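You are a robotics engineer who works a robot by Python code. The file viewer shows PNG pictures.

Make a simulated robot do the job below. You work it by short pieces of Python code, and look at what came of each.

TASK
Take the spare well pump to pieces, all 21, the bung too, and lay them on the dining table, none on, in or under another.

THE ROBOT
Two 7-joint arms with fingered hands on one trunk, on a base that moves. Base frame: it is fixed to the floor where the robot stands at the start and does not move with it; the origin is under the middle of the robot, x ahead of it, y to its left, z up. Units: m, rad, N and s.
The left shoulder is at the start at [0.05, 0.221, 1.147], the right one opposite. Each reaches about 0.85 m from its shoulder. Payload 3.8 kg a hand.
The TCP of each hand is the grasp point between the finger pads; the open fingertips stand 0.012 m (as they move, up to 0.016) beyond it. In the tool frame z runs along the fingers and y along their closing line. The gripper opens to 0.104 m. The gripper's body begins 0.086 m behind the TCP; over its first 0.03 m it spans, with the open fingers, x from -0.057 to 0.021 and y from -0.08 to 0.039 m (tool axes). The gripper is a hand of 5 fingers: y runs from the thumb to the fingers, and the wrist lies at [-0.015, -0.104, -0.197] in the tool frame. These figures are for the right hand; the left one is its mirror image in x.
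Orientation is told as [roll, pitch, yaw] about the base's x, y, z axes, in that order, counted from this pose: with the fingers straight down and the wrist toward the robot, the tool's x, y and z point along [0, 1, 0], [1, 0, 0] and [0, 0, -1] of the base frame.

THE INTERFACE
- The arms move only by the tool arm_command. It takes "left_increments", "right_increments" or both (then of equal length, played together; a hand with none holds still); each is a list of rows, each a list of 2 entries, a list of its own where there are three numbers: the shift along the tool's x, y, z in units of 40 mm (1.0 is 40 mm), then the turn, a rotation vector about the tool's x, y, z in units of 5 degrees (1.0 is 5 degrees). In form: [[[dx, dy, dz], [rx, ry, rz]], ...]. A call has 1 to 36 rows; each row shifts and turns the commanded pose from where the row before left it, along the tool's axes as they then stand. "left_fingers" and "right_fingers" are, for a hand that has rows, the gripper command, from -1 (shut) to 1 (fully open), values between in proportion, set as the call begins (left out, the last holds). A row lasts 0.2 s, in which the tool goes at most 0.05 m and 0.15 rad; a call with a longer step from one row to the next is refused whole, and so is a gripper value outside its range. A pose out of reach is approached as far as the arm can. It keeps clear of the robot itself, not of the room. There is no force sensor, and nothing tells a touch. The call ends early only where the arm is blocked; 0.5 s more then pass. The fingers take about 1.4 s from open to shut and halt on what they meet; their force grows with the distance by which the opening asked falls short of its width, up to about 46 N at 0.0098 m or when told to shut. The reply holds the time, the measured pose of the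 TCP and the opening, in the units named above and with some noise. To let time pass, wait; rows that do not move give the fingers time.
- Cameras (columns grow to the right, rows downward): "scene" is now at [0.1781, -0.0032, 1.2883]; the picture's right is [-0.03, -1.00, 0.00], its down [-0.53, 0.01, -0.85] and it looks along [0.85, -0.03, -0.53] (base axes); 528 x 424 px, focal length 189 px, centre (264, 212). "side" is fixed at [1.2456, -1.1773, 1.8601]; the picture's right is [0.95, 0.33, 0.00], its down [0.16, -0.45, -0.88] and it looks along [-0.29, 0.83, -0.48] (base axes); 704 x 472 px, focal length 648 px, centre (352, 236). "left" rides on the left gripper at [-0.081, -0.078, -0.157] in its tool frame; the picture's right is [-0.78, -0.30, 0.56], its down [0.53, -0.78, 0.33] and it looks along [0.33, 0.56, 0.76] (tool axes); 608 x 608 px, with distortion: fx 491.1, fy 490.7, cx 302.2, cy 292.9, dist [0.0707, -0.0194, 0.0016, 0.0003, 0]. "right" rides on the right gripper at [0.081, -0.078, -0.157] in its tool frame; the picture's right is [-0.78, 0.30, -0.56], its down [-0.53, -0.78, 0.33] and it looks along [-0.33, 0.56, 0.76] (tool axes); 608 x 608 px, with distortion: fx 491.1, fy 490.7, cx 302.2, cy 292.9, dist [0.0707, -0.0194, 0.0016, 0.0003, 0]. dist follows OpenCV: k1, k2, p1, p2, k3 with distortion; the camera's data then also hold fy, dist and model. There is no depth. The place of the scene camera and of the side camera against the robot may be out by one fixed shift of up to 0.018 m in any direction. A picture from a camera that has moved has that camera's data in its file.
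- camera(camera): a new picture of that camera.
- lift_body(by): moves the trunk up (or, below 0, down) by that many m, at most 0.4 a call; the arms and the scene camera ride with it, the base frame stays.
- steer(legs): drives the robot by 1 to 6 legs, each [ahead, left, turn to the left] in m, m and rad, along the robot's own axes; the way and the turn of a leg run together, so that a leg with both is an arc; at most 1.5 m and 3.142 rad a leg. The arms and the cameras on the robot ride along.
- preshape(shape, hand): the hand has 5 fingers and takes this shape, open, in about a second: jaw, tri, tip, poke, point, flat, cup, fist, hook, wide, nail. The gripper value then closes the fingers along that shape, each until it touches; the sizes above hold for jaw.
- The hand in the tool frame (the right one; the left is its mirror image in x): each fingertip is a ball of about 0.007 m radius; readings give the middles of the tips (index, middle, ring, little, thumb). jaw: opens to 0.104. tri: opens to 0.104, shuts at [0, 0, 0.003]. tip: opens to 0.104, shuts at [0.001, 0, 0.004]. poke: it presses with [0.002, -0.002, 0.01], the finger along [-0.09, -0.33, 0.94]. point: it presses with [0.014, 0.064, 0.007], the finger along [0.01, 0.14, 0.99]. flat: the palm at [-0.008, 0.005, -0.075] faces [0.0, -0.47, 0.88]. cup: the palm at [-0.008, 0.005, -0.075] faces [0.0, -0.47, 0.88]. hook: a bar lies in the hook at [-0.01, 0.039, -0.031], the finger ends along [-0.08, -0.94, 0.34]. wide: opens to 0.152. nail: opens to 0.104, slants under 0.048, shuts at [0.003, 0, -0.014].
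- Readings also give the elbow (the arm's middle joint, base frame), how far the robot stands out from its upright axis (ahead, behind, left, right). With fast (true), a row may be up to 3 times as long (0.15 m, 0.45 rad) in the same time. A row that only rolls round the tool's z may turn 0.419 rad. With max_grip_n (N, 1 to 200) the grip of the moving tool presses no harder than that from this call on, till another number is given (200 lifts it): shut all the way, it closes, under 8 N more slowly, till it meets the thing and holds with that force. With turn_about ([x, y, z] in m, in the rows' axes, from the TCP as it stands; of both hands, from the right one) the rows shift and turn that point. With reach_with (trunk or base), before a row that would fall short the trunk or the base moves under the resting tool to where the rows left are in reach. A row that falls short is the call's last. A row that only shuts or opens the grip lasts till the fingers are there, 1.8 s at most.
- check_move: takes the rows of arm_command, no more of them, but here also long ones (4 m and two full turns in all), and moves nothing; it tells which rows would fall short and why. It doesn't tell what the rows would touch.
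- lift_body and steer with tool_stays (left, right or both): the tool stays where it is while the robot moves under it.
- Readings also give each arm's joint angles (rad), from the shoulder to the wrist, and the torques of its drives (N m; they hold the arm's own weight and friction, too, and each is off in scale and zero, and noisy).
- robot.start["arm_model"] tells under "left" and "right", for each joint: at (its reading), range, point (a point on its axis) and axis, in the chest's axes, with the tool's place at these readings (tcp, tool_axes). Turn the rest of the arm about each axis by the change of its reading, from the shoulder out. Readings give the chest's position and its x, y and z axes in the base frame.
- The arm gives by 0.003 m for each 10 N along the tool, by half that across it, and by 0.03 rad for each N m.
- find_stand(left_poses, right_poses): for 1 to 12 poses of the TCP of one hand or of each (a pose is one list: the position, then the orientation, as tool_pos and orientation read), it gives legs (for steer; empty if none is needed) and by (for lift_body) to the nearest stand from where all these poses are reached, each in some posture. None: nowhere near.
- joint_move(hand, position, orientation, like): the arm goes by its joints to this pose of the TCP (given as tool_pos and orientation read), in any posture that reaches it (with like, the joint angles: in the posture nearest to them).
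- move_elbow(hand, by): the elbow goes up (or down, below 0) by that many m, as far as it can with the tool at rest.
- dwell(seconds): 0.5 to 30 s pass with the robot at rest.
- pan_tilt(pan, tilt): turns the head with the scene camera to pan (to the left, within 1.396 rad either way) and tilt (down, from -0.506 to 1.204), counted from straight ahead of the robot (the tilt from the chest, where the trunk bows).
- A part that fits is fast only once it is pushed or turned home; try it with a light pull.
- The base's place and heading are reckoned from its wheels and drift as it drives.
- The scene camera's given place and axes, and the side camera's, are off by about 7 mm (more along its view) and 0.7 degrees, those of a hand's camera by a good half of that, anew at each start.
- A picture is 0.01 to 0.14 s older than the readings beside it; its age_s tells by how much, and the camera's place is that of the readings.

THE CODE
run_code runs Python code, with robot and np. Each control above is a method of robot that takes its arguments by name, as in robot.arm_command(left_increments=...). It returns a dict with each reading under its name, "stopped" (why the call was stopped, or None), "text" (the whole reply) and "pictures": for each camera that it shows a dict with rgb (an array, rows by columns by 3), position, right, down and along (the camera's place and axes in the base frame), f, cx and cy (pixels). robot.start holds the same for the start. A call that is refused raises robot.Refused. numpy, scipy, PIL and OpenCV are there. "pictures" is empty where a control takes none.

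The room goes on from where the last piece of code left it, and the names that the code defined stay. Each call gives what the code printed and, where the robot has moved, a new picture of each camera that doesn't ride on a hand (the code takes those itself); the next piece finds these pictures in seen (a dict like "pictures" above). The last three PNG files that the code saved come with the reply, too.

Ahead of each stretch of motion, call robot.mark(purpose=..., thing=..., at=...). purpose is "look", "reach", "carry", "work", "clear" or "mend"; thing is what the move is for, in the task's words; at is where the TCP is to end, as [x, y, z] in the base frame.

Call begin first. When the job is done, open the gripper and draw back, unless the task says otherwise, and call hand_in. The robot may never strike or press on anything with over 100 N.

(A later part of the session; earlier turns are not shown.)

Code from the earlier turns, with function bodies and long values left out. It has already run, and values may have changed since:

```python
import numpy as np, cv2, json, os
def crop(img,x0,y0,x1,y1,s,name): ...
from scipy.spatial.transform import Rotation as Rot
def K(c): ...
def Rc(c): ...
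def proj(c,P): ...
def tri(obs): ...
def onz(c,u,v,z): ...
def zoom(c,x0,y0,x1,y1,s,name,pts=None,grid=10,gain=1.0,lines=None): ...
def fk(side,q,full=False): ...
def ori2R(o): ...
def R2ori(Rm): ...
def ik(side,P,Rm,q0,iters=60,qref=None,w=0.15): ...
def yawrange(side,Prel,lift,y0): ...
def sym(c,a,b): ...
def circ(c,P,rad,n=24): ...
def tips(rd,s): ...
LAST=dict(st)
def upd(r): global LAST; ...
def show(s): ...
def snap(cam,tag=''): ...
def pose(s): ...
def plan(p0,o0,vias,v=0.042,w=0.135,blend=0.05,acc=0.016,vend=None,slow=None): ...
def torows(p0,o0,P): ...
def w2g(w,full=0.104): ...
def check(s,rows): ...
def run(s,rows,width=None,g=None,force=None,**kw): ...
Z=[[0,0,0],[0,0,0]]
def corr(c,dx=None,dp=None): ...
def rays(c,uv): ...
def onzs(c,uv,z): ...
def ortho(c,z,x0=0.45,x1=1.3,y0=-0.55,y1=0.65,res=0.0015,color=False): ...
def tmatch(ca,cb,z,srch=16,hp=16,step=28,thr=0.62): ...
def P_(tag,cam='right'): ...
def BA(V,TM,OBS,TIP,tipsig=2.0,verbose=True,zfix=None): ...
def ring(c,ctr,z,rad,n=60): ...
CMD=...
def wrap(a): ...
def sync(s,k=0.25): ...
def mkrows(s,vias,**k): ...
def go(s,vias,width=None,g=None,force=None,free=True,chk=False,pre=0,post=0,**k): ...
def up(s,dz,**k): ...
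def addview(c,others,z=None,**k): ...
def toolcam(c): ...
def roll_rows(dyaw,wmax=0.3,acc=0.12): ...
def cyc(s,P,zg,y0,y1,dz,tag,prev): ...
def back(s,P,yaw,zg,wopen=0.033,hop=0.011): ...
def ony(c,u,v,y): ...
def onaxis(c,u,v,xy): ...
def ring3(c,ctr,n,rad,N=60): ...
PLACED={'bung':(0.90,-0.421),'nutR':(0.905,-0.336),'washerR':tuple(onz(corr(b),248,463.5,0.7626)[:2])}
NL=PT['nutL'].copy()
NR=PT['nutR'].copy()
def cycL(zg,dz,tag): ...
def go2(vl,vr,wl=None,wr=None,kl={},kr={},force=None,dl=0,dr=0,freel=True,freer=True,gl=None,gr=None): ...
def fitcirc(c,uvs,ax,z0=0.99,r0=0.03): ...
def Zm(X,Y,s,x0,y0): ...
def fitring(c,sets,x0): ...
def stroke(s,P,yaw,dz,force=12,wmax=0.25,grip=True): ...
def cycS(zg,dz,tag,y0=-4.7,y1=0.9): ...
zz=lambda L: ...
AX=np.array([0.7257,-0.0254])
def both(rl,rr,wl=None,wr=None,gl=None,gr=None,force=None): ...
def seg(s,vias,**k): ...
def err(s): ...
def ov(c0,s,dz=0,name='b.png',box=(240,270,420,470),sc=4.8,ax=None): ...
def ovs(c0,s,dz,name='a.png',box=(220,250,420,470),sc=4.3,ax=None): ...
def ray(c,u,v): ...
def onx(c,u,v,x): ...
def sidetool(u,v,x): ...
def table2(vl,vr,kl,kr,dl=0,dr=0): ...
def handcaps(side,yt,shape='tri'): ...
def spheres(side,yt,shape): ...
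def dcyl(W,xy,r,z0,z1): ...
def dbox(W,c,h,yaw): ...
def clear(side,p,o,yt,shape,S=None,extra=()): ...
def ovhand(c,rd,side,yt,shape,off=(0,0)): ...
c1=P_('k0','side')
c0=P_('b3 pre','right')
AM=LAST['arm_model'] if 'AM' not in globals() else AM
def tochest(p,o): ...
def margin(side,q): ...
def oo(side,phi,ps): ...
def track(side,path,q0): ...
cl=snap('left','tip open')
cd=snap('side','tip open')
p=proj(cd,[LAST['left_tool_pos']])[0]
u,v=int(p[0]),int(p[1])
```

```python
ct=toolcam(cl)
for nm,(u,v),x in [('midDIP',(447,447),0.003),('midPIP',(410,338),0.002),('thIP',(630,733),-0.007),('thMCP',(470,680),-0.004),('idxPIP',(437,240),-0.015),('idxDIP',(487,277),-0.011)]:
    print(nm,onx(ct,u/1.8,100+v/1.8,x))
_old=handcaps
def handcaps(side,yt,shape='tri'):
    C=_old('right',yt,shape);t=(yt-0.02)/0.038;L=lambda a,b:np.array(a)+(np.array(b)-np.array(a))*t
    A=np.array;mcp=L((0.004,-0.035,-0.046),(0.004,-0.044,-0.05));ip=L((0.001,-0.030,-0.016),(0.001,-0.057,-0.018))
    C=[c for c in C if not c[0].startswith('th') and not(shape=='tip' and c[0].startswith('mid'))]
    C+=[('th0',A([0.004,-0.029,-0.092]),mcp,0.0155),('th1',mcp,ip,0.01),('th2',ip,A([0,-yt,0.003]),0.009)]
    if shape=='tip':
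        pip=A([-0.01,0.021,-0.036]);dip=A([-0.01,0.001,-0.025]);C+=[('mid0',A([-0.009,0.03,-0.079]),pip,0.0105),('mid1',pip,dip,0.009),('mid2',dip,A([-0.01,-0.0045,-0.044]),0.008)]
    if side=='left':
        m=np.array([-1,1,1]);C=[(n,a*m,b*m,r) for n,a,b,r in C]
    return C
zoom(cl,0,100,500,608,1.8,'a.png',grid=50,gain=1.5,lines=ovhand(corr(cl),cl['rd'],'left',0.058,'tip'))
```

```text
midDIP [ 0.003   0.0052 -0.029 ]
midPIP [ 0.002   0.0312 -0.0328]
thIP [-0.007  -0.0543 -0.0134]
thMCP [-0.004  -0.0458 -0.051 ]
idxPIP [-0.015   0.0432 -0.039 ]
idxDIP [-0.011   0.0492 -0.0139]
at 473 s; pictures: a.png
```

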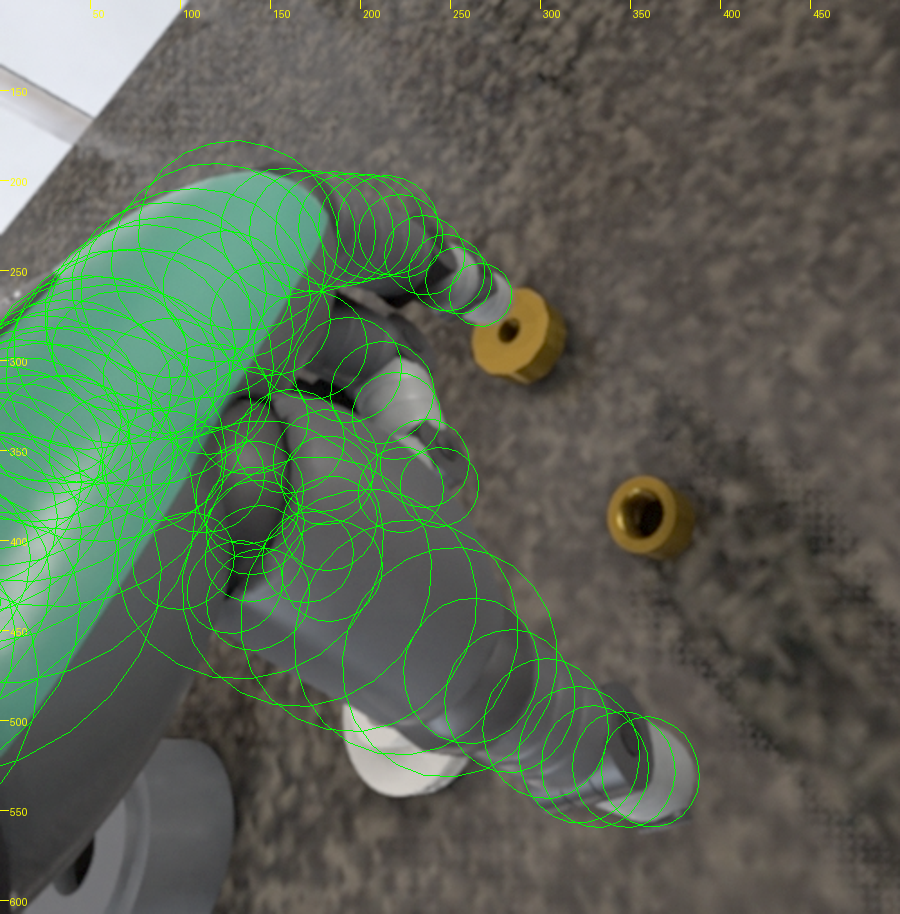

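```python
_h2=handcaps
def handcaps(side,yt,shape='tri'):
    C=_h2('right',yt,shape);A=np.array
    if shape=='tip':
        C=[c for c in C if not c[0].startswith('mid')]
        pip=A([-0.01,0.031,-0.033]);dip=A([-0.01,0.005,-0.029]);C+=[('mid0',A([-0.009,0.03,-0.079]),pip,0.0105),('mid1',pip,dip,0.009),('mid2',dip,A([-0.01,-0.0045,-0.044]),0.008)]
    if side=='left':
        m=np.array([-1,1,1]);C=[(n,a*m,b*m,r) for n,a,b,r in C]
    return C
PHI=30
def tcp_for(centre,o,off=(-0.0008,0,0.0033)): return np.asarray(centre)-ori2R(o)@np.array(off)
for nm,zc,yt,ex in[('bowl2',0.918,0.042,[('boss',AX,0.0245,0.9,0.9275)]),('spacer2',0.922,0.022,[('imp',AX,0.0226,0.89,0.9055)]),('imp2',0.9032,0.0335,[('bowl',AX,0.03,0.86,0.8945)]),('bowl1',0.888,0.042,[]),('spacer1',0.892,0.022,[]),('imp1',0.8732,0.0335,[])]:
    for ps in(84,87,90,93):
        o=oo('left',PHI,ps);p=tcp_for([AX[0],AX[1],zc],o)
        print(nm,ps,clear('left',p,o,yt,'tip',extra=ex))
print(PLACED)
others=[('bowl4',(0.764,0.411),0.03,0.76,0.794),('imp4',(0.77,0.30),0.023,0.76,0.778),('sp3',(0.79,0.215),0.01,0.76,0.773),('head',(0.71,0.545),0.05,0.76,0.81),('head2',(0.65,0.52),0.035,0.76,0.775),('base',(0.725,-0.025),0.11,0.76,0.77)]
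slots=dict(bowl2=(0.56,0.39),spacer2=(0.56,0.18),imp2=(0.665,0.38),bowl1=(0.56,0.28),spacer1=(0.665,0.18),imp1=(0.665,0.28))
o=oo('left',PHI,90);q0,e=track('left',[(CMD['left'][0]+(np.array([AX[0],AX[1],1.06])-CMD['left'][0])*t,CMD['left'][1]+(np.array(o)-CMD['left'][1])*t) for t in np.linspace(0.1,1,8)],LAST['left_joint angles'])
for nm,xy in slots.items():
    for yaw in(-1.49,-1.0):
        o2=[-np.radians(PHI),0,yaw];z=0.784 if 'bowl' in nm else 0.7675;p=tcp_for([xy[0],xy[1],z],o2)
        q,e=track('left',[([xy[0],xy[1],1.0],o2),(p,o2)],q0)
        cc=clear('left',p,o2,0.044 if 'bowl' in nm else 0.035,'tip',extra=others)
        print(nm,yaw,q.round(2),'e%.3f m%.2f'%(e,margin('left',q).min()),sorted([(v[0],k,v[1]) for k,v in cc.items()])[:3])
```

```text
bowl2 84 {'shaft': (0.011, 'mid1'), 'NL': (0.0057, 'th1'), 'NR': (0.0124, 'idx2'), 'flange': (0.0429, 'th2'), 'table': (0.1486, 'th2'), 'boss': (0.0042, 'mid1')}
bowl2 87 {'shaft': (0.011, 'mid1'), 'NL': (0.0068, 'th1'), 'NR': (0.0119, 'idx2'), 'flange': (0.0429, 'th2'), 'table': (0.1486, 'th2'), 'boss': (0.0042, 'mid1')}
bowl2 90 {'shaft': (0.011, 'mid1'), 'NL': (0.0082, 'th1'), 'NR': (0.0112, 'idx1'), 'flange': (0.0429, 'th2'), 'table': (0.1486, 'th2'), 'boss': (0.0042, 'mid1')}
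bowl2 93 {'shaft': (0.011, 'mid1'), 'NL': (0.0099, 'th1'), 'NR': (0.0102, 'idx0'), 'flange': (0.0429, 'th2'), 'table': (0.1486, 'th2'), 'boss': (0.0042, 'mid1')}
spacer2 84 {'shaft': (0.011, 'mid1'), 'NL': (0.0138, 'th0'), 'NR': (0.021, 'idx0'), 'flange': (0.0469, 'th2'), 'table': (0.1526, 'th2'), 'imp': (0.0074, 'th2')}
spacer2 87 {'shaft': (0.011, 'mid1'), 'NL': (0.0157, 'th0'), 'NR': (0.0195, 'idx0'), 'flange': (0.0469, 'th2'), 'table': (0.1526, 'th2'), 'imp': (0.0074, 'th2')}
spacer2 90 {'shaft': (0.011, 'mid1'), 'NL': (0.0177, 'th0'), 'NR': (0.0181, 'idx0'), 'flange': (0.0469, 'th2'), 'table': (0.1526, 'th2'), 'imp': (0.0074, 'th2')}
spacer2 93 {'shaft': (0.011, 'mid1'), 'NL': (0.0197, 'th0'), 'NR': (0.0168, 'idx0'), 'flange': (0.0469, 'th2'), 'table': (0.1526, 'th2'), 'imp': (0.0074, 'th2')}
imp2 84 {'shaft': (0.011, 'mid1'), 'NL': (0.0117, 'th0'), 'NR': (0.0181, 'idx0'), 'flange': (0.0281, 'th2'), 'table': (0.1338, 'th2'), 'bowl': (0.0003, 'th2')}
imp2 87 {'shaft': (0.011, 'mid1'), 'NL': (0.0126, 'th1'), 'NR': (0.0162, 'idx0'), 'flange': (0.0281, 'th2'), 'table': (0.1338, 'th2'), 'bowl': (0.0003, 'th2')}
imp2 90 {'shaft': (0.011, 'mid1'), 'NL': (0.0137, 'th1'), 'NR': (0.0145, 'idx0'), 'flange': (0.0281, 'th2'), 'table': (0.1338, 'th2'), 'bowl': (0.0003, 'th2')}
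imp2 93 {'shaft': (0.011, 'mid1'), 'NL': (0.015, 'th1'), 'NR': (0.0129, 'idx0'), 'flange': (0.0281, 'th2'), 'table': (0.1338, 'th2'), 'bowl': (0.0003, 'th2')}
bowl1 84 {'shaft': (0.011, 'mid1'), 'NL': (0.0057, 'th1'), 'NR': (0.0124, 'idx2'), 'flange': (0.0129, 'th2'), 'table': (0.1186, 'th2')}
bowl1 87 {'shaft': (0.011, 'mid1'), 'NL': (0.0068, 'th1'), 'NR': (0.0119, 'idx2'), 'flange': (0.0129, 'th2'), 'table': (0.1186, 'th2')}
bowl1 90 {'shaft': (0.011, 'mid1'), 'NL': (0.0082, 'th1'), 'NR': (0.0112, 'idx1'), 'flange': (0.0129, 'th2'), 'table': (0.1186, 'th2')}
bowl1 93 {'shaft': (0.011, 'mid1'), 'NL': (0.0099, 'th1'), 'NR': (0.0102, 'idx0'), 'flange': (0.0129, 'th2'), 'table': (0.1186, 'th2')}
spacer1 84 {'shaft': (0.011, 'mid1'), 'NL': (0.0138, 'th0'), 'NR': (0.021, 'idx0'), 'flange': (0.0169, 'th2'), 'table': (0.1226, 'th2')}
spacer1 87 {'shaft': (0.011, 'mid1'), 'NL': (0.0157, 'th0'), 'NR': (0.0195, 'idx0'), 'flange': (0.0169, 'th2'), 'table': (0.1226, 'th2')}
spacer1 90 {'shaft': (0.011, 'mid1'), 'NL': (0.0177, 'th0'), 'NR': (0.0181, 'idx0'), 'flange': (0.0169, 'th2'), 'table': (0.1226, 'th2')}
spacer1 93 {'shaft': (0.011, 'mid1'), 'NL': (0.0197, 'th0'), 'NR': (0.0168, 'idx0'), 'flange': (0.0169, 'th2'), 'table': (0.1226, 'th2')}
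imp1 84 {'shaft': (0.011, 'mid1'), 'NL': (0.0117, 'th0'), 'NR': (0.0181, 'idx0'), 'flange': (-0.0019, 'th2'), 'table': (0.1038, 'th2')}
imp1 87 {'shaft': (0.011, 'mid1'), 'NL': (0.0126, 'th1'), 'NR': (0.0162, 'idx0'), 'flange': (-0.0019, 'th2'), 'table': (0.1038, 'th2')}
imp1 90 {'shaft': (0.011, 'mid1'), 'NL': (0.0137, 'th1'), 'NR': (0.0145, 'idx0'), 'flange': (-0.0019, 'th2'), 'table': (0.1038, 'th2')}
imp1 93 {'shaft': (0.011, 'mid1'), 'NL': (0.015, 'th1'), 'NR': (0.0129, 'idx0'), 'flange': (-0.0019, 'th2'), 'table': (0.1038, 'th2')}
{'bung': (0.9, -0.421), 'nutR': (0.905, -0.336), 'washerR': (np.float64(0.8745660199737169), np.float64(-0.26112811506752437)), 'nutL': (0.86, 0.236), 'washerL': (0.849, 0.329), 'head': (0.71, 0.54), 'gasket': (0.804, -0.441), 'shaftnut': (0.885, -0.5), 'bowl4': (0.764, 0.411), 'spacer4': (0.919, -0.196), 'impeller4': (0.77, 0.3), 'bowl3': (0.801, -0.33), 'spacer3': (0.7915, 0.2155)}
bowl2 -1.49 [ 1.16  1.17 -1.41  1.09  2.13 -1.74 -1.6 ] e0.056 m0.27 [(0.0146, 'table', 'th2'), (0.0759, 'head', 'wr0'), (0.0767, 'head2', 'th1')]
bowl2 -1.0 [ 0.85  1.34 -1.12  1.2   2.3  -1.48 -1.32] e0.000 m0.53 [(0.0146, 'table', 'th2'), (0.063, 'head2', 'lit1'), (0.0732, 'head', 'palm0')]
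spacer2 -1.49 [ 0.91  1.09 -1.19  1.66  2.   -1.41 -1.07] e0.000 m0.60 [(-0.0019, 'table', 'th2'), (0.0929, 'base', 'palm0'), (0.1065, 'flange', 'palm0')]
spacer2 -1.0 [ 0.79  1.33 -1.17  1.83  2.14 -1.   -0.86] e0.000 m0.68 [(-0.0019, 'table', 'th2'), (0.1057, 'base', 'idx0'), (0.1277, 'imp4', 'palm0')]
imp2 -1.49 [ 1.33  0.53 -1.55  0.1   2.09 -1.93 -1.88] e0.070 m0.07 [(-0.0019, 'table', 'th2'), (0.0032, 'bowl4', 'lit2'), (0.0467, 'imp4', 'palm0')]
imp2 -1.0 [ 1.1   0.86 -1.07  0.58  2.04 -1.68 -1.36] e0.000 m0.33 [(-0.0062, 'bowl4', 'lit0'), (-0.0019, 'table', 'th2'), (0.0388, 'head', 'palm0')]
bowl1 -1.49 [ 0.97  1.2  -1.2   1.48  2.09 -1.57 -1.29] e0.000 m0.44 [(0.0146, 'table', 'th2'), (0.1084, 'imp4', 'palm0'), (0.1175, 'bowl4', 'wr0')]
bowl1 -1.0 [ 0.85  1.41 -1.18  1.62  2.29 -1.2  -1.1 ] e0.000 m0.57 [(0.0146, 'table', 'th2'), (0.1059, 'imp4', 'palm0'), (0.1223, 'bowl4', 'palm0')]
spacer1 -1.49 [ 1.12  0.76 -1.25  1.15  2.   -1.57 -1.17] e0.000 m0.44 [(-0.0019, 'table', 'th2'), (0.0525, 'sp3', 'lit1'), (0.0576, 'base', 'idx1')]
spacer1 -1.0 [ 0.89  0.98 -1.05  1.42  2.01 -1.23 -0.82] e0.000 m0.78 [(-0.0019, 'table', 'th2'), (0.0435, 'sp3', 'lit0'), (0.062, 'base', 'idx2')]
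imp1 -1.49 [ 1.19  0.78 -1.31  0.86  2.03 -1.72 -1.42] e0.000 m0.29 [(-0.0019, 'table', 'th2'), (0.0174, 'imp4', 'lit1'), (0.0571, 'sp3', 'palm0')]
imp1 -1.0 [ 0.94  1.   -1.03  1.15  2.09 -1.41 -1.05] e0.000 m0.59 [(-0.0019, 'table', 'th2'), (0.013, 'imp4', 'lit0'), (0.051, 'bowl4', 'palm0')]
at 473 s; pictures: none, as the robot has not moved
```

```python
robot.mark(purpose='carry',thing='third impeller; the left hand reaches for the second bowl',at=[0.80,-0.22,0.7715])
sync('left',0.4);sync('right',0.3)
pr=CMD['right'][0].copy()
vr=[([pr[0],pr[1],1.075],None),([0.80,-0.22,1.04],None),([0.80,-0.22,0.7722],None)]
oL=oo('left',30,91);AXL=np.array([0.7252,-0.0254]);g=tcp_for([AXL[0],AXL[1],0.918],oL);print(g,oL)
vl=[([0.775,0.20,1.04],[-0.25,0,-0.8]),([g[0],g[1],1.085],oL),([g[0],g[1],0.985],oL)]
kr=dict(blend=[0.03,0.1],slow=((0.04,0.012),(0.014,0.006)))
kl=dict(blend=[0.1,0.035],slow=((0,0),(0.04,0.014)))
table2(vl,vr,kl,kr,dl=2)
rows=torows(*CMD['left'],plan(*CMD['left'],vl[:2]+[(g,oL)],**kl));print(check('left',rows))
```

```text
[ 0.7275 -0.0253  0.9205] [np.float64(-0.5235987755982988), 0, np.float64(-1.51124961931484)]
19 20
0 [0.7904 0.2151 0.8195] [ 0.7253 -0.0262  0.9756] 0.295
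1 [0.7904 0.2151 0.8195] [ 0.7253 -0.0262  0.9872] 0.301
2 [0.7904 0.2151 0.8195] [ 0.7253 -0.0262  0.9987] 0.307
3 [0.789  0.2137 0.8392] [ 0.7253 -0.0262  1.0108] 0.302
4 [0.7869 0.2116 0.8697] [ 0.7253 -0.0262  1.0339] 0.295
5 [0.7846 0.2094 0.9021] [ 0.7287 -0.0352  1.0678] 0.301
6 [0.7824 0.2072 0.9344] [ 0.743  -0.0721  1.0667] 0.312
7 [0.7801 0.205  0.9668] [ 0.7573 -0.1093  1.06  ] 0.329
8 [0.7775 0.2007 0.9978] [ 0.7716 -0.1463  1.0522] 0.351
9 [0.7735 0.1879 1.023 ] [ 0.7847 -0.1804  1.0353] 0.369
10 [0.768  0.1653 1.0418] [ 0.7945 -0.2057  1.0059] 0.374
11 [0.7607 0.1321 1.0536] [ 0.7992 -0.218   0.9679] 0.362
12 [0.7525 0.0931 1.0614] [ 0.8    -0.22    0.9276] 0.344
13 [0.7443 0.0541 1.0691] [ 0.8    -0.22    0.8872] 0.334
14 [0.736  0.0151 1.0769] [ 0.8    -0.22    0.8468] 0.335
15 [ 0.7284 -0.0211  1.0722] [ 0.8    -0.22    0.8115] 0.336
16 [ 0.7275 -0.0253  1.0398] [ 0.8    -0.22    0.7909] 0.324
17 [ 0.7275 -0.0253  1.0217] [ 0.8    -0.22    0.7833] 0.316
18 [ 0.7275 -0.0253  1.008 ] [ 0.8    -0.22    0.7775] 0.31
19 [ 0.7275 -0.0253  0.9944] [ 0.8    -0.22    0.7722] 0.304
20 [ 0.7275 -0.0253  0.985 ] [ 0.8    -0.22    0.7722] 0.297
every row is in reach
left fingertips at the last pose, as now bent (base frame): [[0.73, -0.083, 0.918], [0.759, -0.02, 0.956], [0.777, -0.016, 0.955], [0.79, -0.014, 0.956], [0.723, 0.034, 0.92]]
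at 474 s; pictures: scene, side
```

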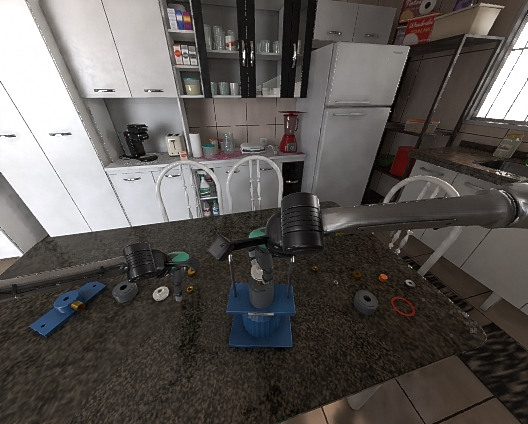

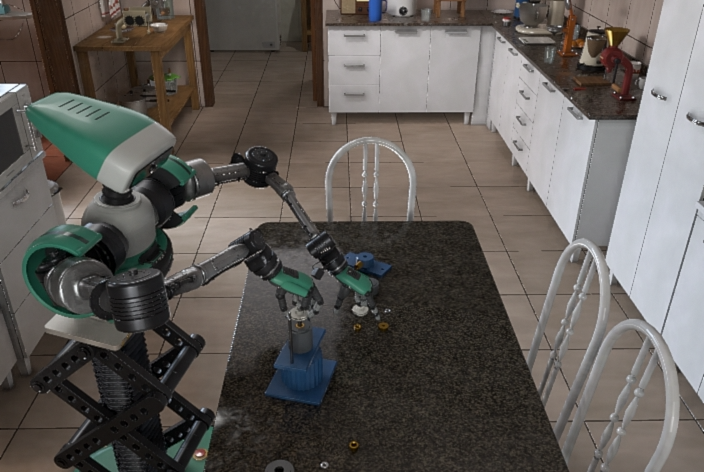

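```python
vl[-1]=([g[0],g[1],0.995],oL)
go2(vl,vr,wl=0.070,kl=kl,kr=kr,dl=3,force=8);err('left');err('right');show('left');show('right')
cl=snap('left','b2 in');cr=snap('right','i3 table');cs=snap('scene','b2 in')
def ovp(c0,s,name,box=(0,0,608,608),sc=1.6,rings=(),gain=1.4):
    c=corr(c0) if c0['cam'] in('left','right') else c0;T=tips(c0['rd'],s)
    L=[ring(c,AX,1.0005,0.005),ring(c,NL,1.014,0.004),ring(c,NR,1.014,0.004)]+[ring(c,AX,z,r) for z,r in rings]+[circ(c,T[i],0.007) for i in(0,4)]
    zoom(c0,*box,sc,name,grid=50,gain=gain,lines=L);print(T[[0,4]],T[[0,4]].mean(0))
ovp(cl,'left','a.png',rings=[(0.9245,0.03),(0.9275,0.0245)])
zoom(cs,200,170,330,320,6,'b.png',grid=20,gain=1.3)
zoom(cr,150,230,450,530,2.2,'c.png',grid=50,gain=1.2)
```

```text
left err [ 0.0006 -0.0005 -0.001 ] [-0.0041 -0.0015  0.0017] w 0.0735
right err [-0.0002  0.0006  0.0004] [-0.0037  0.0007  0.0008] w 0.038
t 481.3 left pos [0.7283, -0.0259, 0.9936] ori [-0.529, -0.002, -1.509] w 0.0735 
  tips [[0.0002, 0.0418, 0.0043], [0.0069, -0.004, -0.0484], [0.0255, -0.0078, -0.0556], [0.0358, -0.0075, -0.0619], [-0.0004, -0.0432, 0.0028]] 
  q [1.723, 0.391, -1.55, 1.15, 2.374, -1.503, -0.705] tq [18.0, -0.24, 7.88, 0.58, 0.93, 0.1, 0.11]
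t 481.3 right pos [0.7997, -0.2192, 0.7727] ori [-0.003, -0.015, 0.452] w 0.038 
  tips [[0.0094, 0.0251, 0.0043], [-0.0092, 0.0248, 0.0043], [-0.0256, -0.0055, -0.0646], [-0.037, -0.0056, -0.0711], [0.0014, -0.0268, 0.0023]] 
  q [1.639, 1.035, -2.007, 1.88, -2.379, 0.618, -2.166] tq [12.59, 0.55, 7.73, 1.46, -0.31, -0.45, 0.04]
[[ 0.7289 -0.0678  0.9899]
 [ 0.7239  0.0171  0.9913]] [ 0.7264 -0.0253  0.9906]
at 481 s; pictures: scene, side, a.png, b.png, c.png
```

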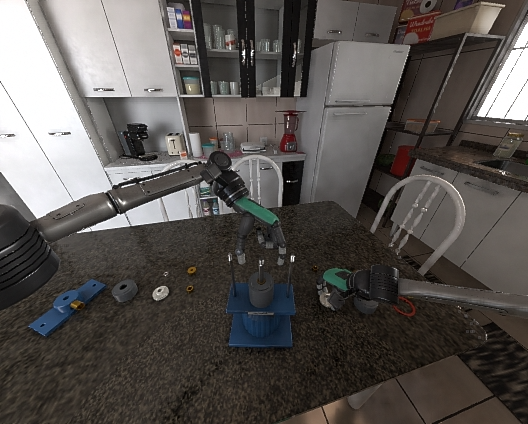

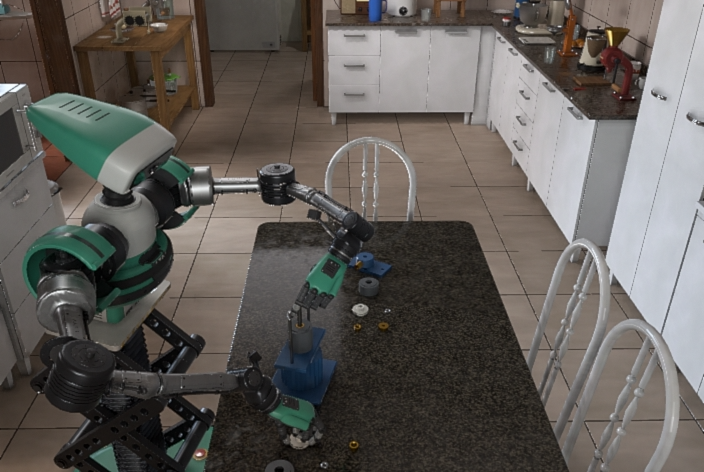

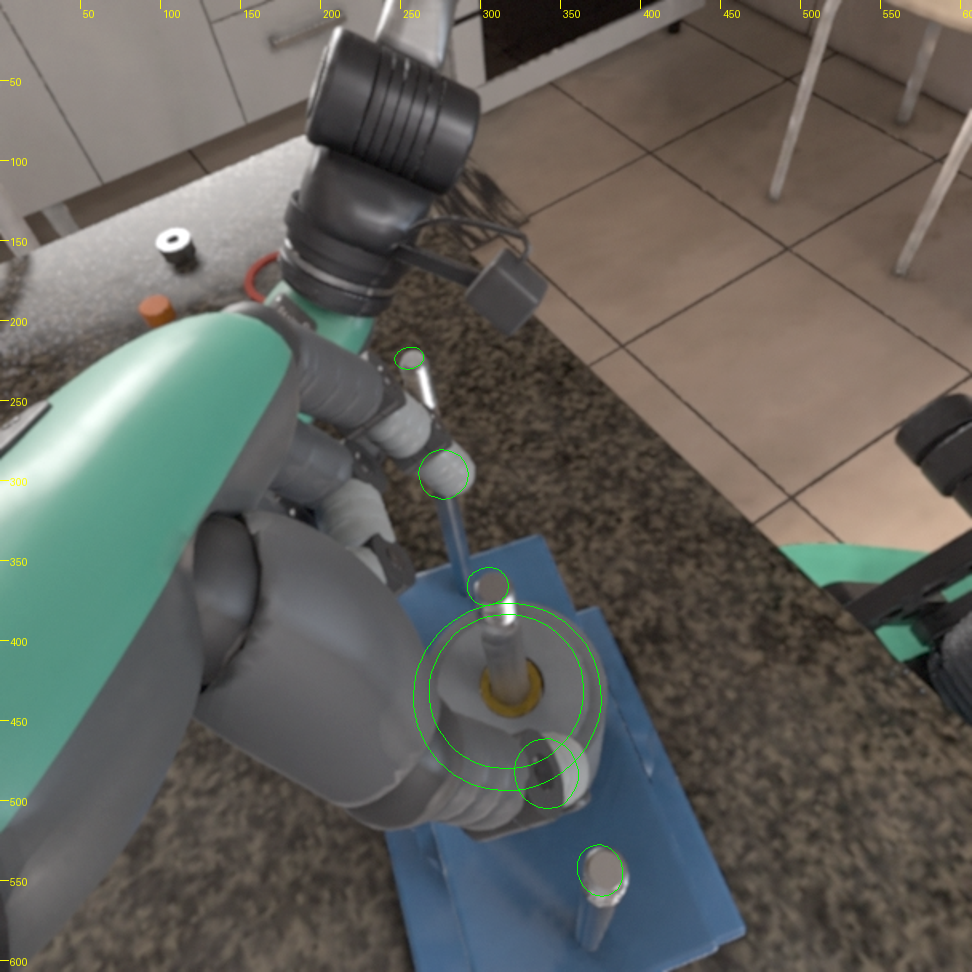

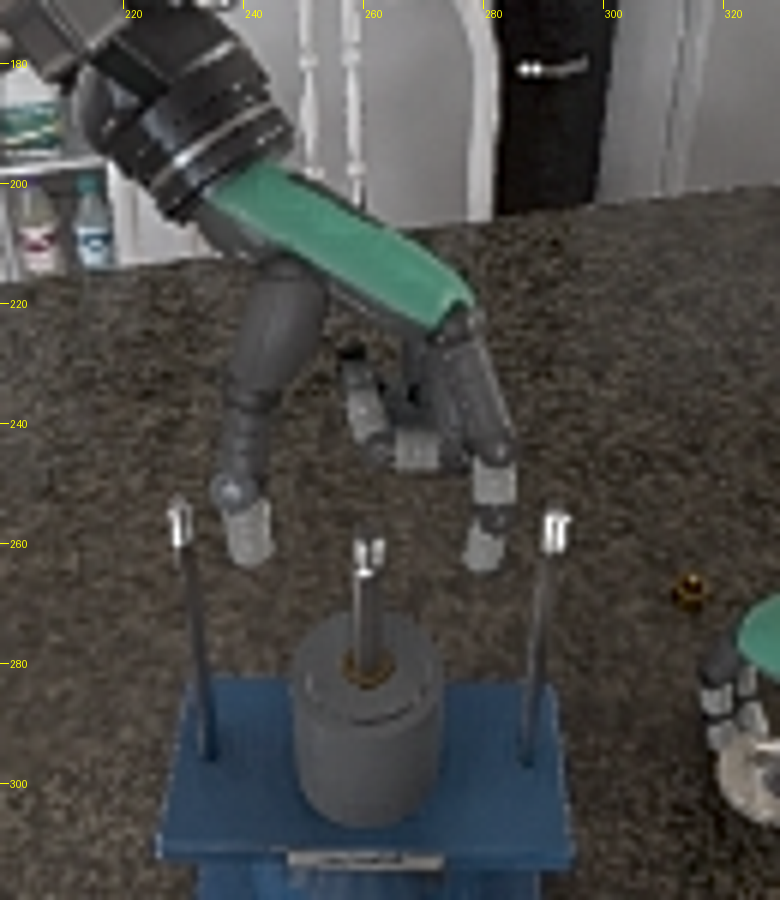

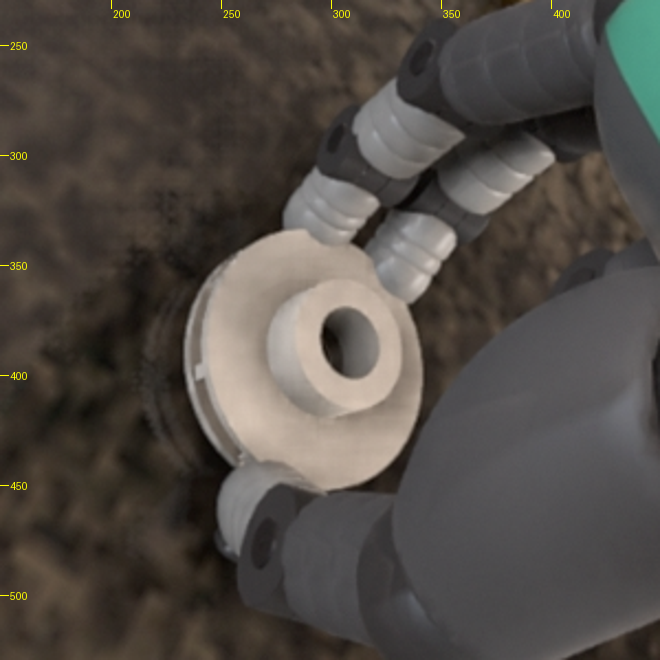

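```python
robot.mark(purpose='reach',thing='second bowl; the right hand sets the impeller down',at=[0.727,-0.0253,0.9205])
g=tcp_for([0.7252,-0.0254,0.918],oL,off=(0,-0.0004,0.0035));print(g)
rl=seg('left',[(g,oL)],v=0.016,slow=((0,0),(0.012,0.008)));rr=seg('right',[(CMD['right'][0]+[0,0,-0.0012],None)])
both(rl,rr);err('left');err('right');show('left')
cl=snap('left','b2 pre');cs=snap('scene','b2 pre')
ovp(cl,'left','a.png',box=(150,150,500,550),sc=2.4,rings=[(0.9245,0.03),(0.9275,0.0245)])
zoom(cs,210,210,320,320,8,'b.png',grid=20,gain=1.3)
```

```text
[ 0.727  -0.0257  0.921 ]
left err [ 0.0007 -0.0006 -0.0001] [-0.0054 -0.004   0.0032] w 0.0735
right err [-0.0004 -0.0004  0.0009] [-0.0027  0.0027  0.0008] w 0.0374
t 483.1 left pos [0.7277, -0.0263, 0.9209] ori [-0.529, -0.004, -1.508] w 0.0735 
  tips [[0.0002, 0.0418, 0.0043], [0.0069, -0.004, -0.0484], [0.0255, -0.0078, -0.0556], [0.0358, -0.0075, -0.0619], [-0.0004, -0.0432, 0.0028]] 
  q [1.592, 0.375, -1.576, 1.119, 2.307, -1.431, -0.798] tq [17.77, -0.78, 7.82, 0.68, 0.88, 0.07, 0.09]
[[ 0.7283 -0.0682  0.9173]
 [ 0.7232  0.0167  0.9185]] [ 0.7258 -0.0257  0.9179]
at 483 s; pictures: scene, side, a.png, b.png
```

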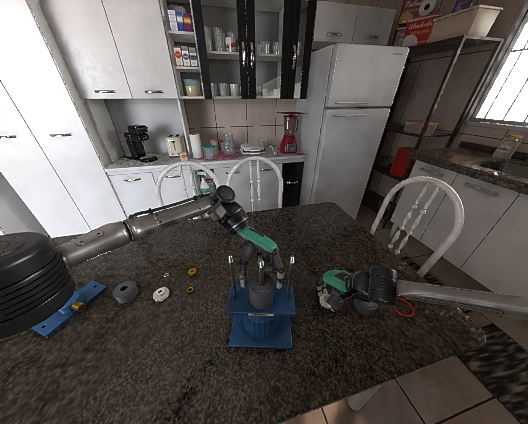

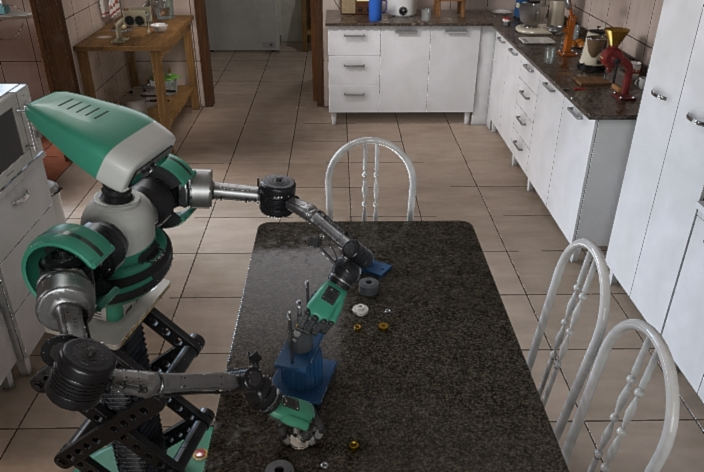

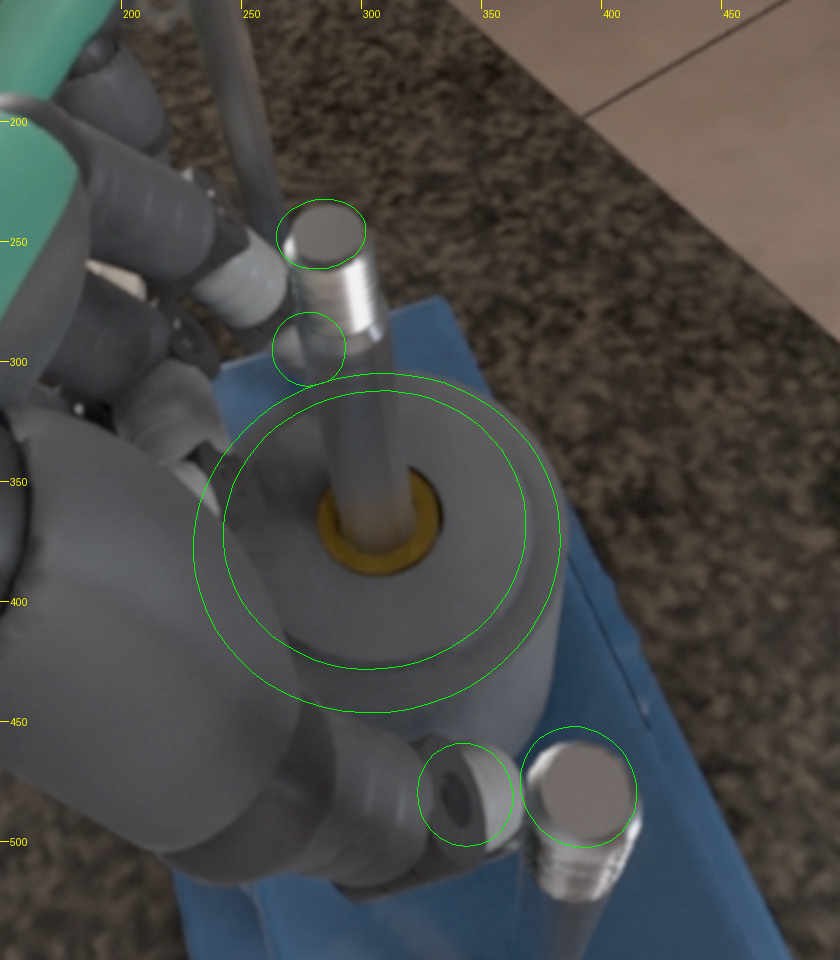

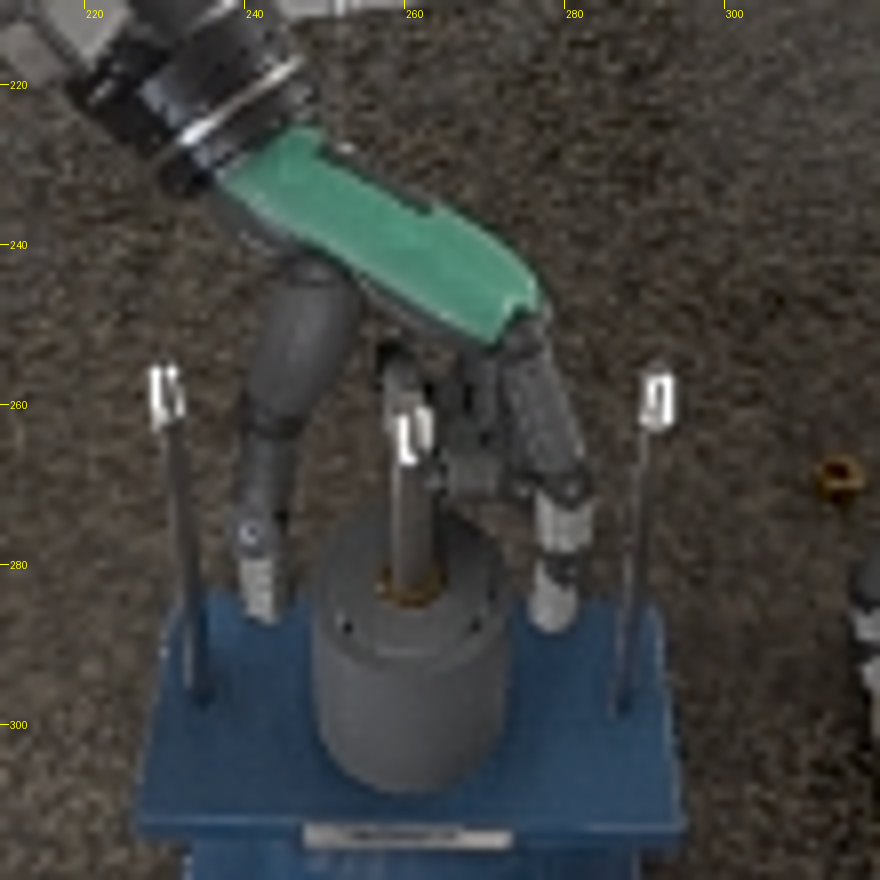

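```python
robot.mark(purpose='clear',thing='third impeller; the left hand grips the second bowl',at=[0.66,-0.37,0.98])
pr=CMD['right'][0].copy()
rr=[Z]*3+seg('right',[([pr[0],pr[1],0.86],None),([0.66,-0.37,0.98],[0,0,0.3])],slow=((0.012,0.008),(0,0)),blend=0.05)
rl=[Z]*6+seg('left',[(CMD['left'][0]+[0,0,0.036],None)],v=0.01,slow=((0.01,0.005),(0,0)))
print(len(rl),len(rr))
both(rl,rr,gl=-1,wr=0.058,force=9);err('left');err('right');show('left')
PLACED['impeller3']=(0.80,-0.22)
cl=snap('left','b2 up');cs=snap('scene','b2 up')
ovp(cl,'left','a.png',box=(150,150,500,550),sc=2.2,rings=[(0.9245+0.036,0.03),(0.9275+0.036,0.0245)])
zoom(cs,210,200,400,330,5,'b.png',grid=20,gain=1.3)
```

```text
11 14
left err [ 0.0003 -0.0003 -0.0009] [-0.0044 -0.002   0.0032] w 0.054
right err [ 0.0002 -0.0004 -0.0014] [ 0.001  0.    -0.002] w 0.058
t 487.3 left pos [0.7273, -0.026, 0.9561] ori [-0.528, -0.002, -1.508] w 0.054 
  tips [[-0.0001, 0.033, 0.0035], [0.0084, -0.0032, -0.0592], [0.0242, -0.0045, -0.0665], [0.0368, -0.0045, -0.0696], [-0.0002, -0.0359, 0.002]] 
  q [1.662, 0.391, -1.574, 1.15, 2.347, -1.457, -0.75] tq [17.47, -0.49, 7.99, 0.39, 1.02, 0.08, 0.05]
[[ 0.7275 -0.0591  0.9532]
 [ 0.7239  0.0098  0.9544]] [ 0.7257 -0.0247  0.9538]
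at 487 s; pictures: scene, side, a.png, b.png
```

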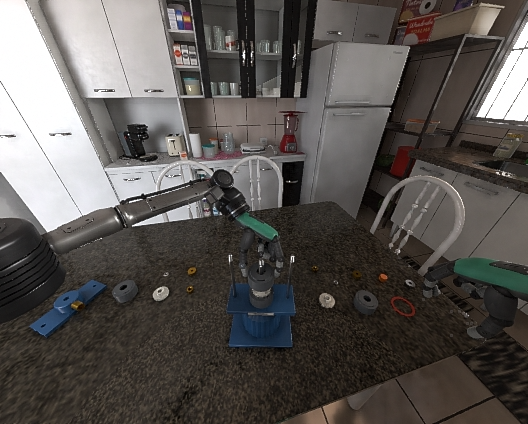

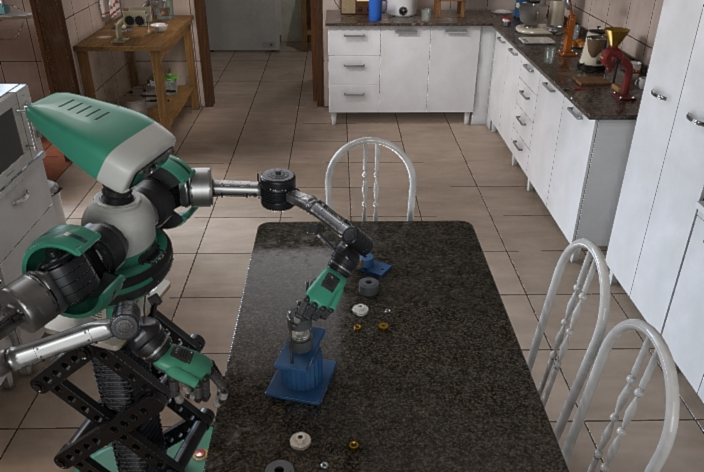

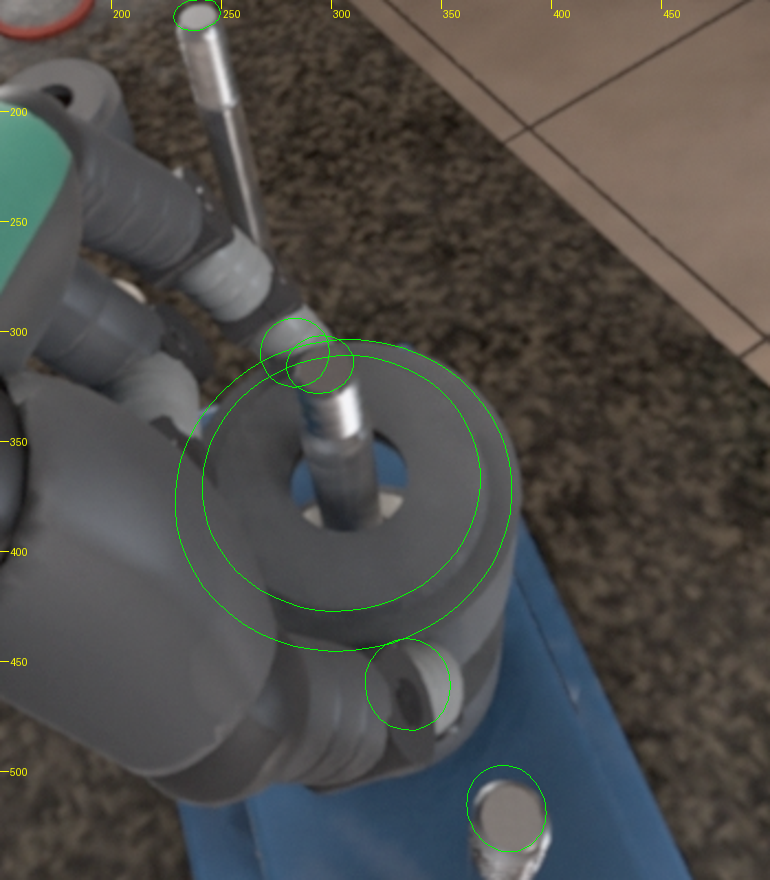

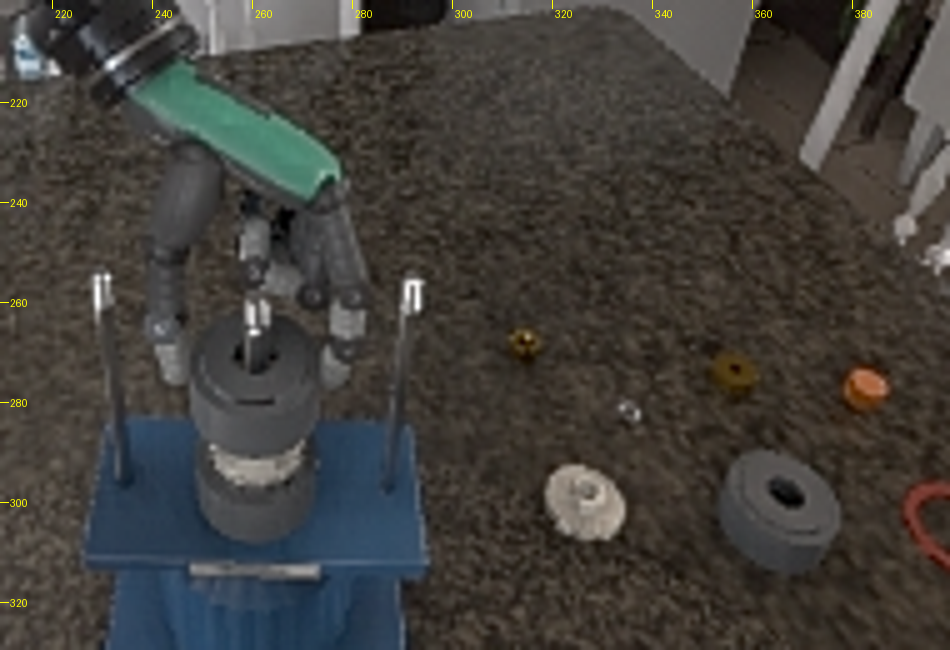

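```python
slots=dict(bowl2=(0.53,0.37),spacer2=(0.54,0.165),imp2=(0.63,0.35),bowl1=(0.53,0.262),spacer1=(0.655,0.165),imp1=(0.645,0.255))
yaws=dict(bowl2=-1.05,spacer2=-1.3,imp2=-1.25,bowl1=-1.2,spacer1=-1.4,imp1=-1.35)
ex=list(others)
for nm in['bowl2','spacer2','imp2','bowl1','spacer1','imp1']:
    xy=slots[nm];o2=[-np.radians(PHI),0,yaws[nm]];z=0.784 if 'bowl' in nm else 0.7675;p=tcp_for([xy[0],xy[1],z],o2)
    q,e=track('left',[([xy[0],xy[1],1.0],o2),(p,o2)],LAST['left_joint angles'])
    cc=clear('left',p,o2,0.044 if 'bowl' in nm else 0.035,'tip',extra=ex)
    print(nm,q.round(2),'e%.3f m%.2f'%(e,margin('left',q).min()),sorted([(v[0],k,v[1]) for k,v in cc.items()])[:3])
    ex.append((nm,xy,{'b':0.03,'s':0.01,'i':0.023}[nm[0]],0.76,{'b':0.794,'s':0.773,'i':0.778}[nm[0]]))
def carry_vias(nm,ztcp,zup=1.085):
    p=CMD['left'][0].copy();xy=slots[nm];o=CMD['left'][1].copy();o2=[o[0],o[1],yaws[nm]];t=tcp_for([xy[0],xy[1],0],o2)
    return [([p[0],p[1],zup],None),([t[0],t[1],zup-0.06],o2),([t[0],t[1],ztcp],o2)]
v=carry_vias('bowl2',0.7872);kk=dict(blend=[0.025,0.12],slow=((0.06,0.014),(0.014,0.006)))
P=plan(*CMD['left'],v,**kk);print(len(P),check('left',torows(*CMD['left'],P)))
for p,o in P:print(p,o)
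```

```text
bowl2 [ 1.21  1.45 -1.61  1.39  2.41 -1.38 -1.37] e0.000 m0.46 [(0.0146, 'table', 'th2'), (0.0932, 'head2', 'palm0'), (0.1018, 'head', 'palm0')]
spacer2 [ 1.14  1.24 -1.54  1.82  2.15 -1.12 -1.  ] e0.000 m0.70 [(-0.0019, 'table', 'th2'), (0.1009, 'base', 'palm0'), (0.1144, 'flange', 'palm0')]
imp2 [ 1.18  0.99 -1.4   0.9   2.21 -1.62 -1.42] e0.000 m0.39 [(-0.0019, 'table', 'th2'), (0.0353, 'bowl4', 'palm0'), (0.0518, 'bowl2', 'th2')]
bowl1 [ 1.21  1.42 -1.6   1.71  2.28 -1.23 -1.18] e0.000 m0.58 [(0.0146, 'table', 'th2'), (0.022, 'bowl2', 'th1'), (0.0392, 'spacer2', 'idx2')]
spacer1 [ 1.17  0.84 -1.39  1.28  2.11 -1.42 -1.09] e0.000 m0.59 [(-0.0019, 'table', 'th2'), (0.0468, 'base', 'idx1'), (0.0642, 'sp3', 'palm0')]
imp1 [ 1.18  0.94 -1.4   1.15  2.17 -1.51 -1.25] e0.000 m0.50 [(-0.0019, 'table', 'th2'), (0.0232, 'imp2', 'th1'), (0.0371, 'spacer1', 'idx1')]
25 every row is in reach
left fingertips at the last pose, as now bent (base frame): [[0.547, 0.341, 0.785], [0.562, 0.392, 0.836], [0.577, 0.402, 0.833], [0.588, 0.409, 0.831], [0.513, 0.402, 0.786]]
[ 0.727  -0.0257  0.9667] [-0.5236  0.     -1.5112]
[ 0.727  -0.0257  0.9807] [-0.5236  0.     -1.5112]
[ 0.727  -0.0257  0.9947] [-0.5236  0.     -1.5112]
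[ 0.727  -0.0257  1.0086] [-0.5236  0.     -1.5112]
[ 0.727  -0.0257  1.0239] [-0.5236  0.     -1.5112]
[ 0.727  -0.0257  1.0523] [-0.5236  0.     -1.5112]
[ 0.7187 -0.0089  1.0822] [-0.5236  0.     -1.4917]
[0.7004 0.0285 1.0768] [-0.5236  0.     -1.4483]
[0.682  0.0658 1.0712] [-0.5236  0.     -1.4049]
[0.6637 0.1031 1.0655] [-0.5236  0.     -1.3616]
[0.6454 0.1404 1.0599] [-0.5236  0.     -1.3182]
[0.627  0.1777 1.0542] [-0.5236  0.     -1.2748]
[0.6087 0.2151 1.0486] [-0.5236  0.     -1.2314]
[0.5904 0.2524 1.043 ] [-0.5236  0.     -1.1881]
[0.5721 0.2895 1.036 ] [-0.5236  0.     -1.1449]
[0.5552 0.3241 1.0199] [-0.5236  0.     -1.1047]
[0.5419 0.3512 0.9911] [-0.5236  0.     -1.0733]
[0.5344 0.3663 0.953 ] [-0.5236  0.     -1.0556]
[0.5321 0.3711 0.9114] [-0.5236  0.     -1.0501]
[0.532  0.3712 0.8695] [-0.5236  0.     -1.05  ]
[0.532  0.3712 0.831 ] [-0.5236  0.     -1.05  ]
[0.532  0.3712 0.8076] [-0.5236  0.     -1.05  ]
[0.532  0.3712 0.7988] [-0.5236  0.     -1.05  ]
[0.532  0.3712 0.7928] [-0.5236  0.     -1.05  ]
[0.532  0.3712 0.7872] [-0.5236  0.     -1.05  ]
at 487 s; pictures: scene, side
```

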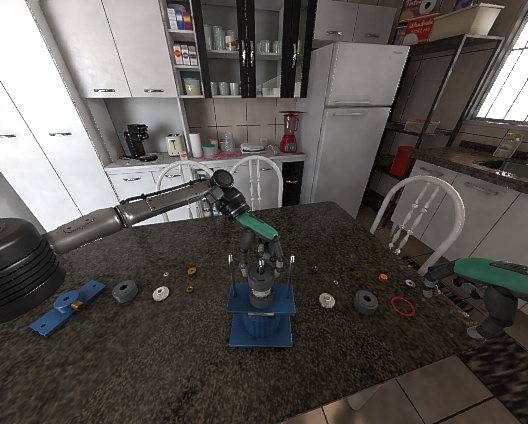

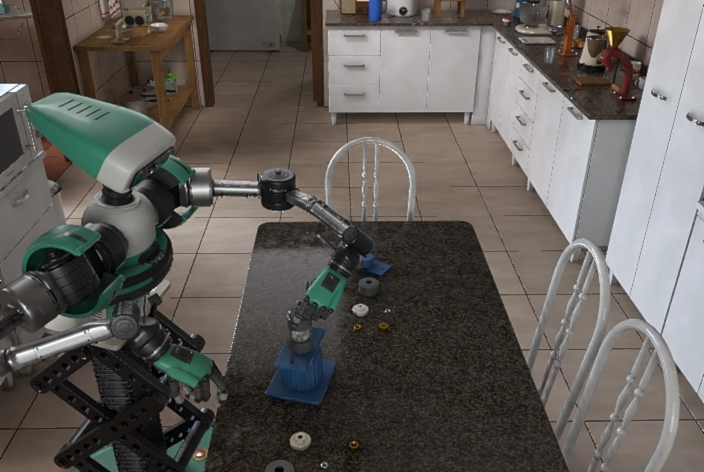

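```python
robot.mark(purpose='carry',thing='second bowl',at=[0.532,0.371,0.787])
s='left';kk=dict(blend=[0.025,0.12],slow=((0.06,0.014),(0.014,0.006)),v=0.038,acc=0.012)
go(s,v,**kk);err(s);show(s)
cl=snap('left','b2 table');cs=snap('scene','b2 table');cd=snap('side','b2 table')
c=corr(cl);T=tips(LAST,'left');ctr=T[[0,4]].mean(0);print(ctr)
zoom(cl,150,200,500,550,2.2,'a.png',grid=50,gain=1.4,lines=[ring(c,ctr[:2],0.7903,0.03),ring(c,ctr[:2],0.7603,0.03)])
p=proj(cd,[ctr])[0];u,v_=int(p[0]),int(p[1]);zoom(cd,u-50,v_-60,u+50,v_+30,8,'b.png',grid=10,gain=1.3)
```

```text
left err [0.0004 0.0003 0.0005] [ 0.0034  0.     -0.0008] w 0.0533
t 493.3 left pos [0.5325, 0.3716, 0.7879] ori [-0.519, 0.0, -1.051] w 0.0533 
  tips [[-0.0001, 0.033, 0.0035], [0.0084, -0.0032, -0.0592], [0.0249, -0.0042, -0.0645], [0.0368, -0.0045, -0.0696], [-0.0002, -0.0359, 0.002]] 
  q [1.464, 1.452, -1.887, 1.391, 2.445, -1.358, -1.384] tq [8.15, 2.37, 7.17, -0.16, 0.88, -0.44, 0.05]
[0.5305 0.3721 0.7856]
at 493 s; pictures: scene, side, a.png, b.png
```

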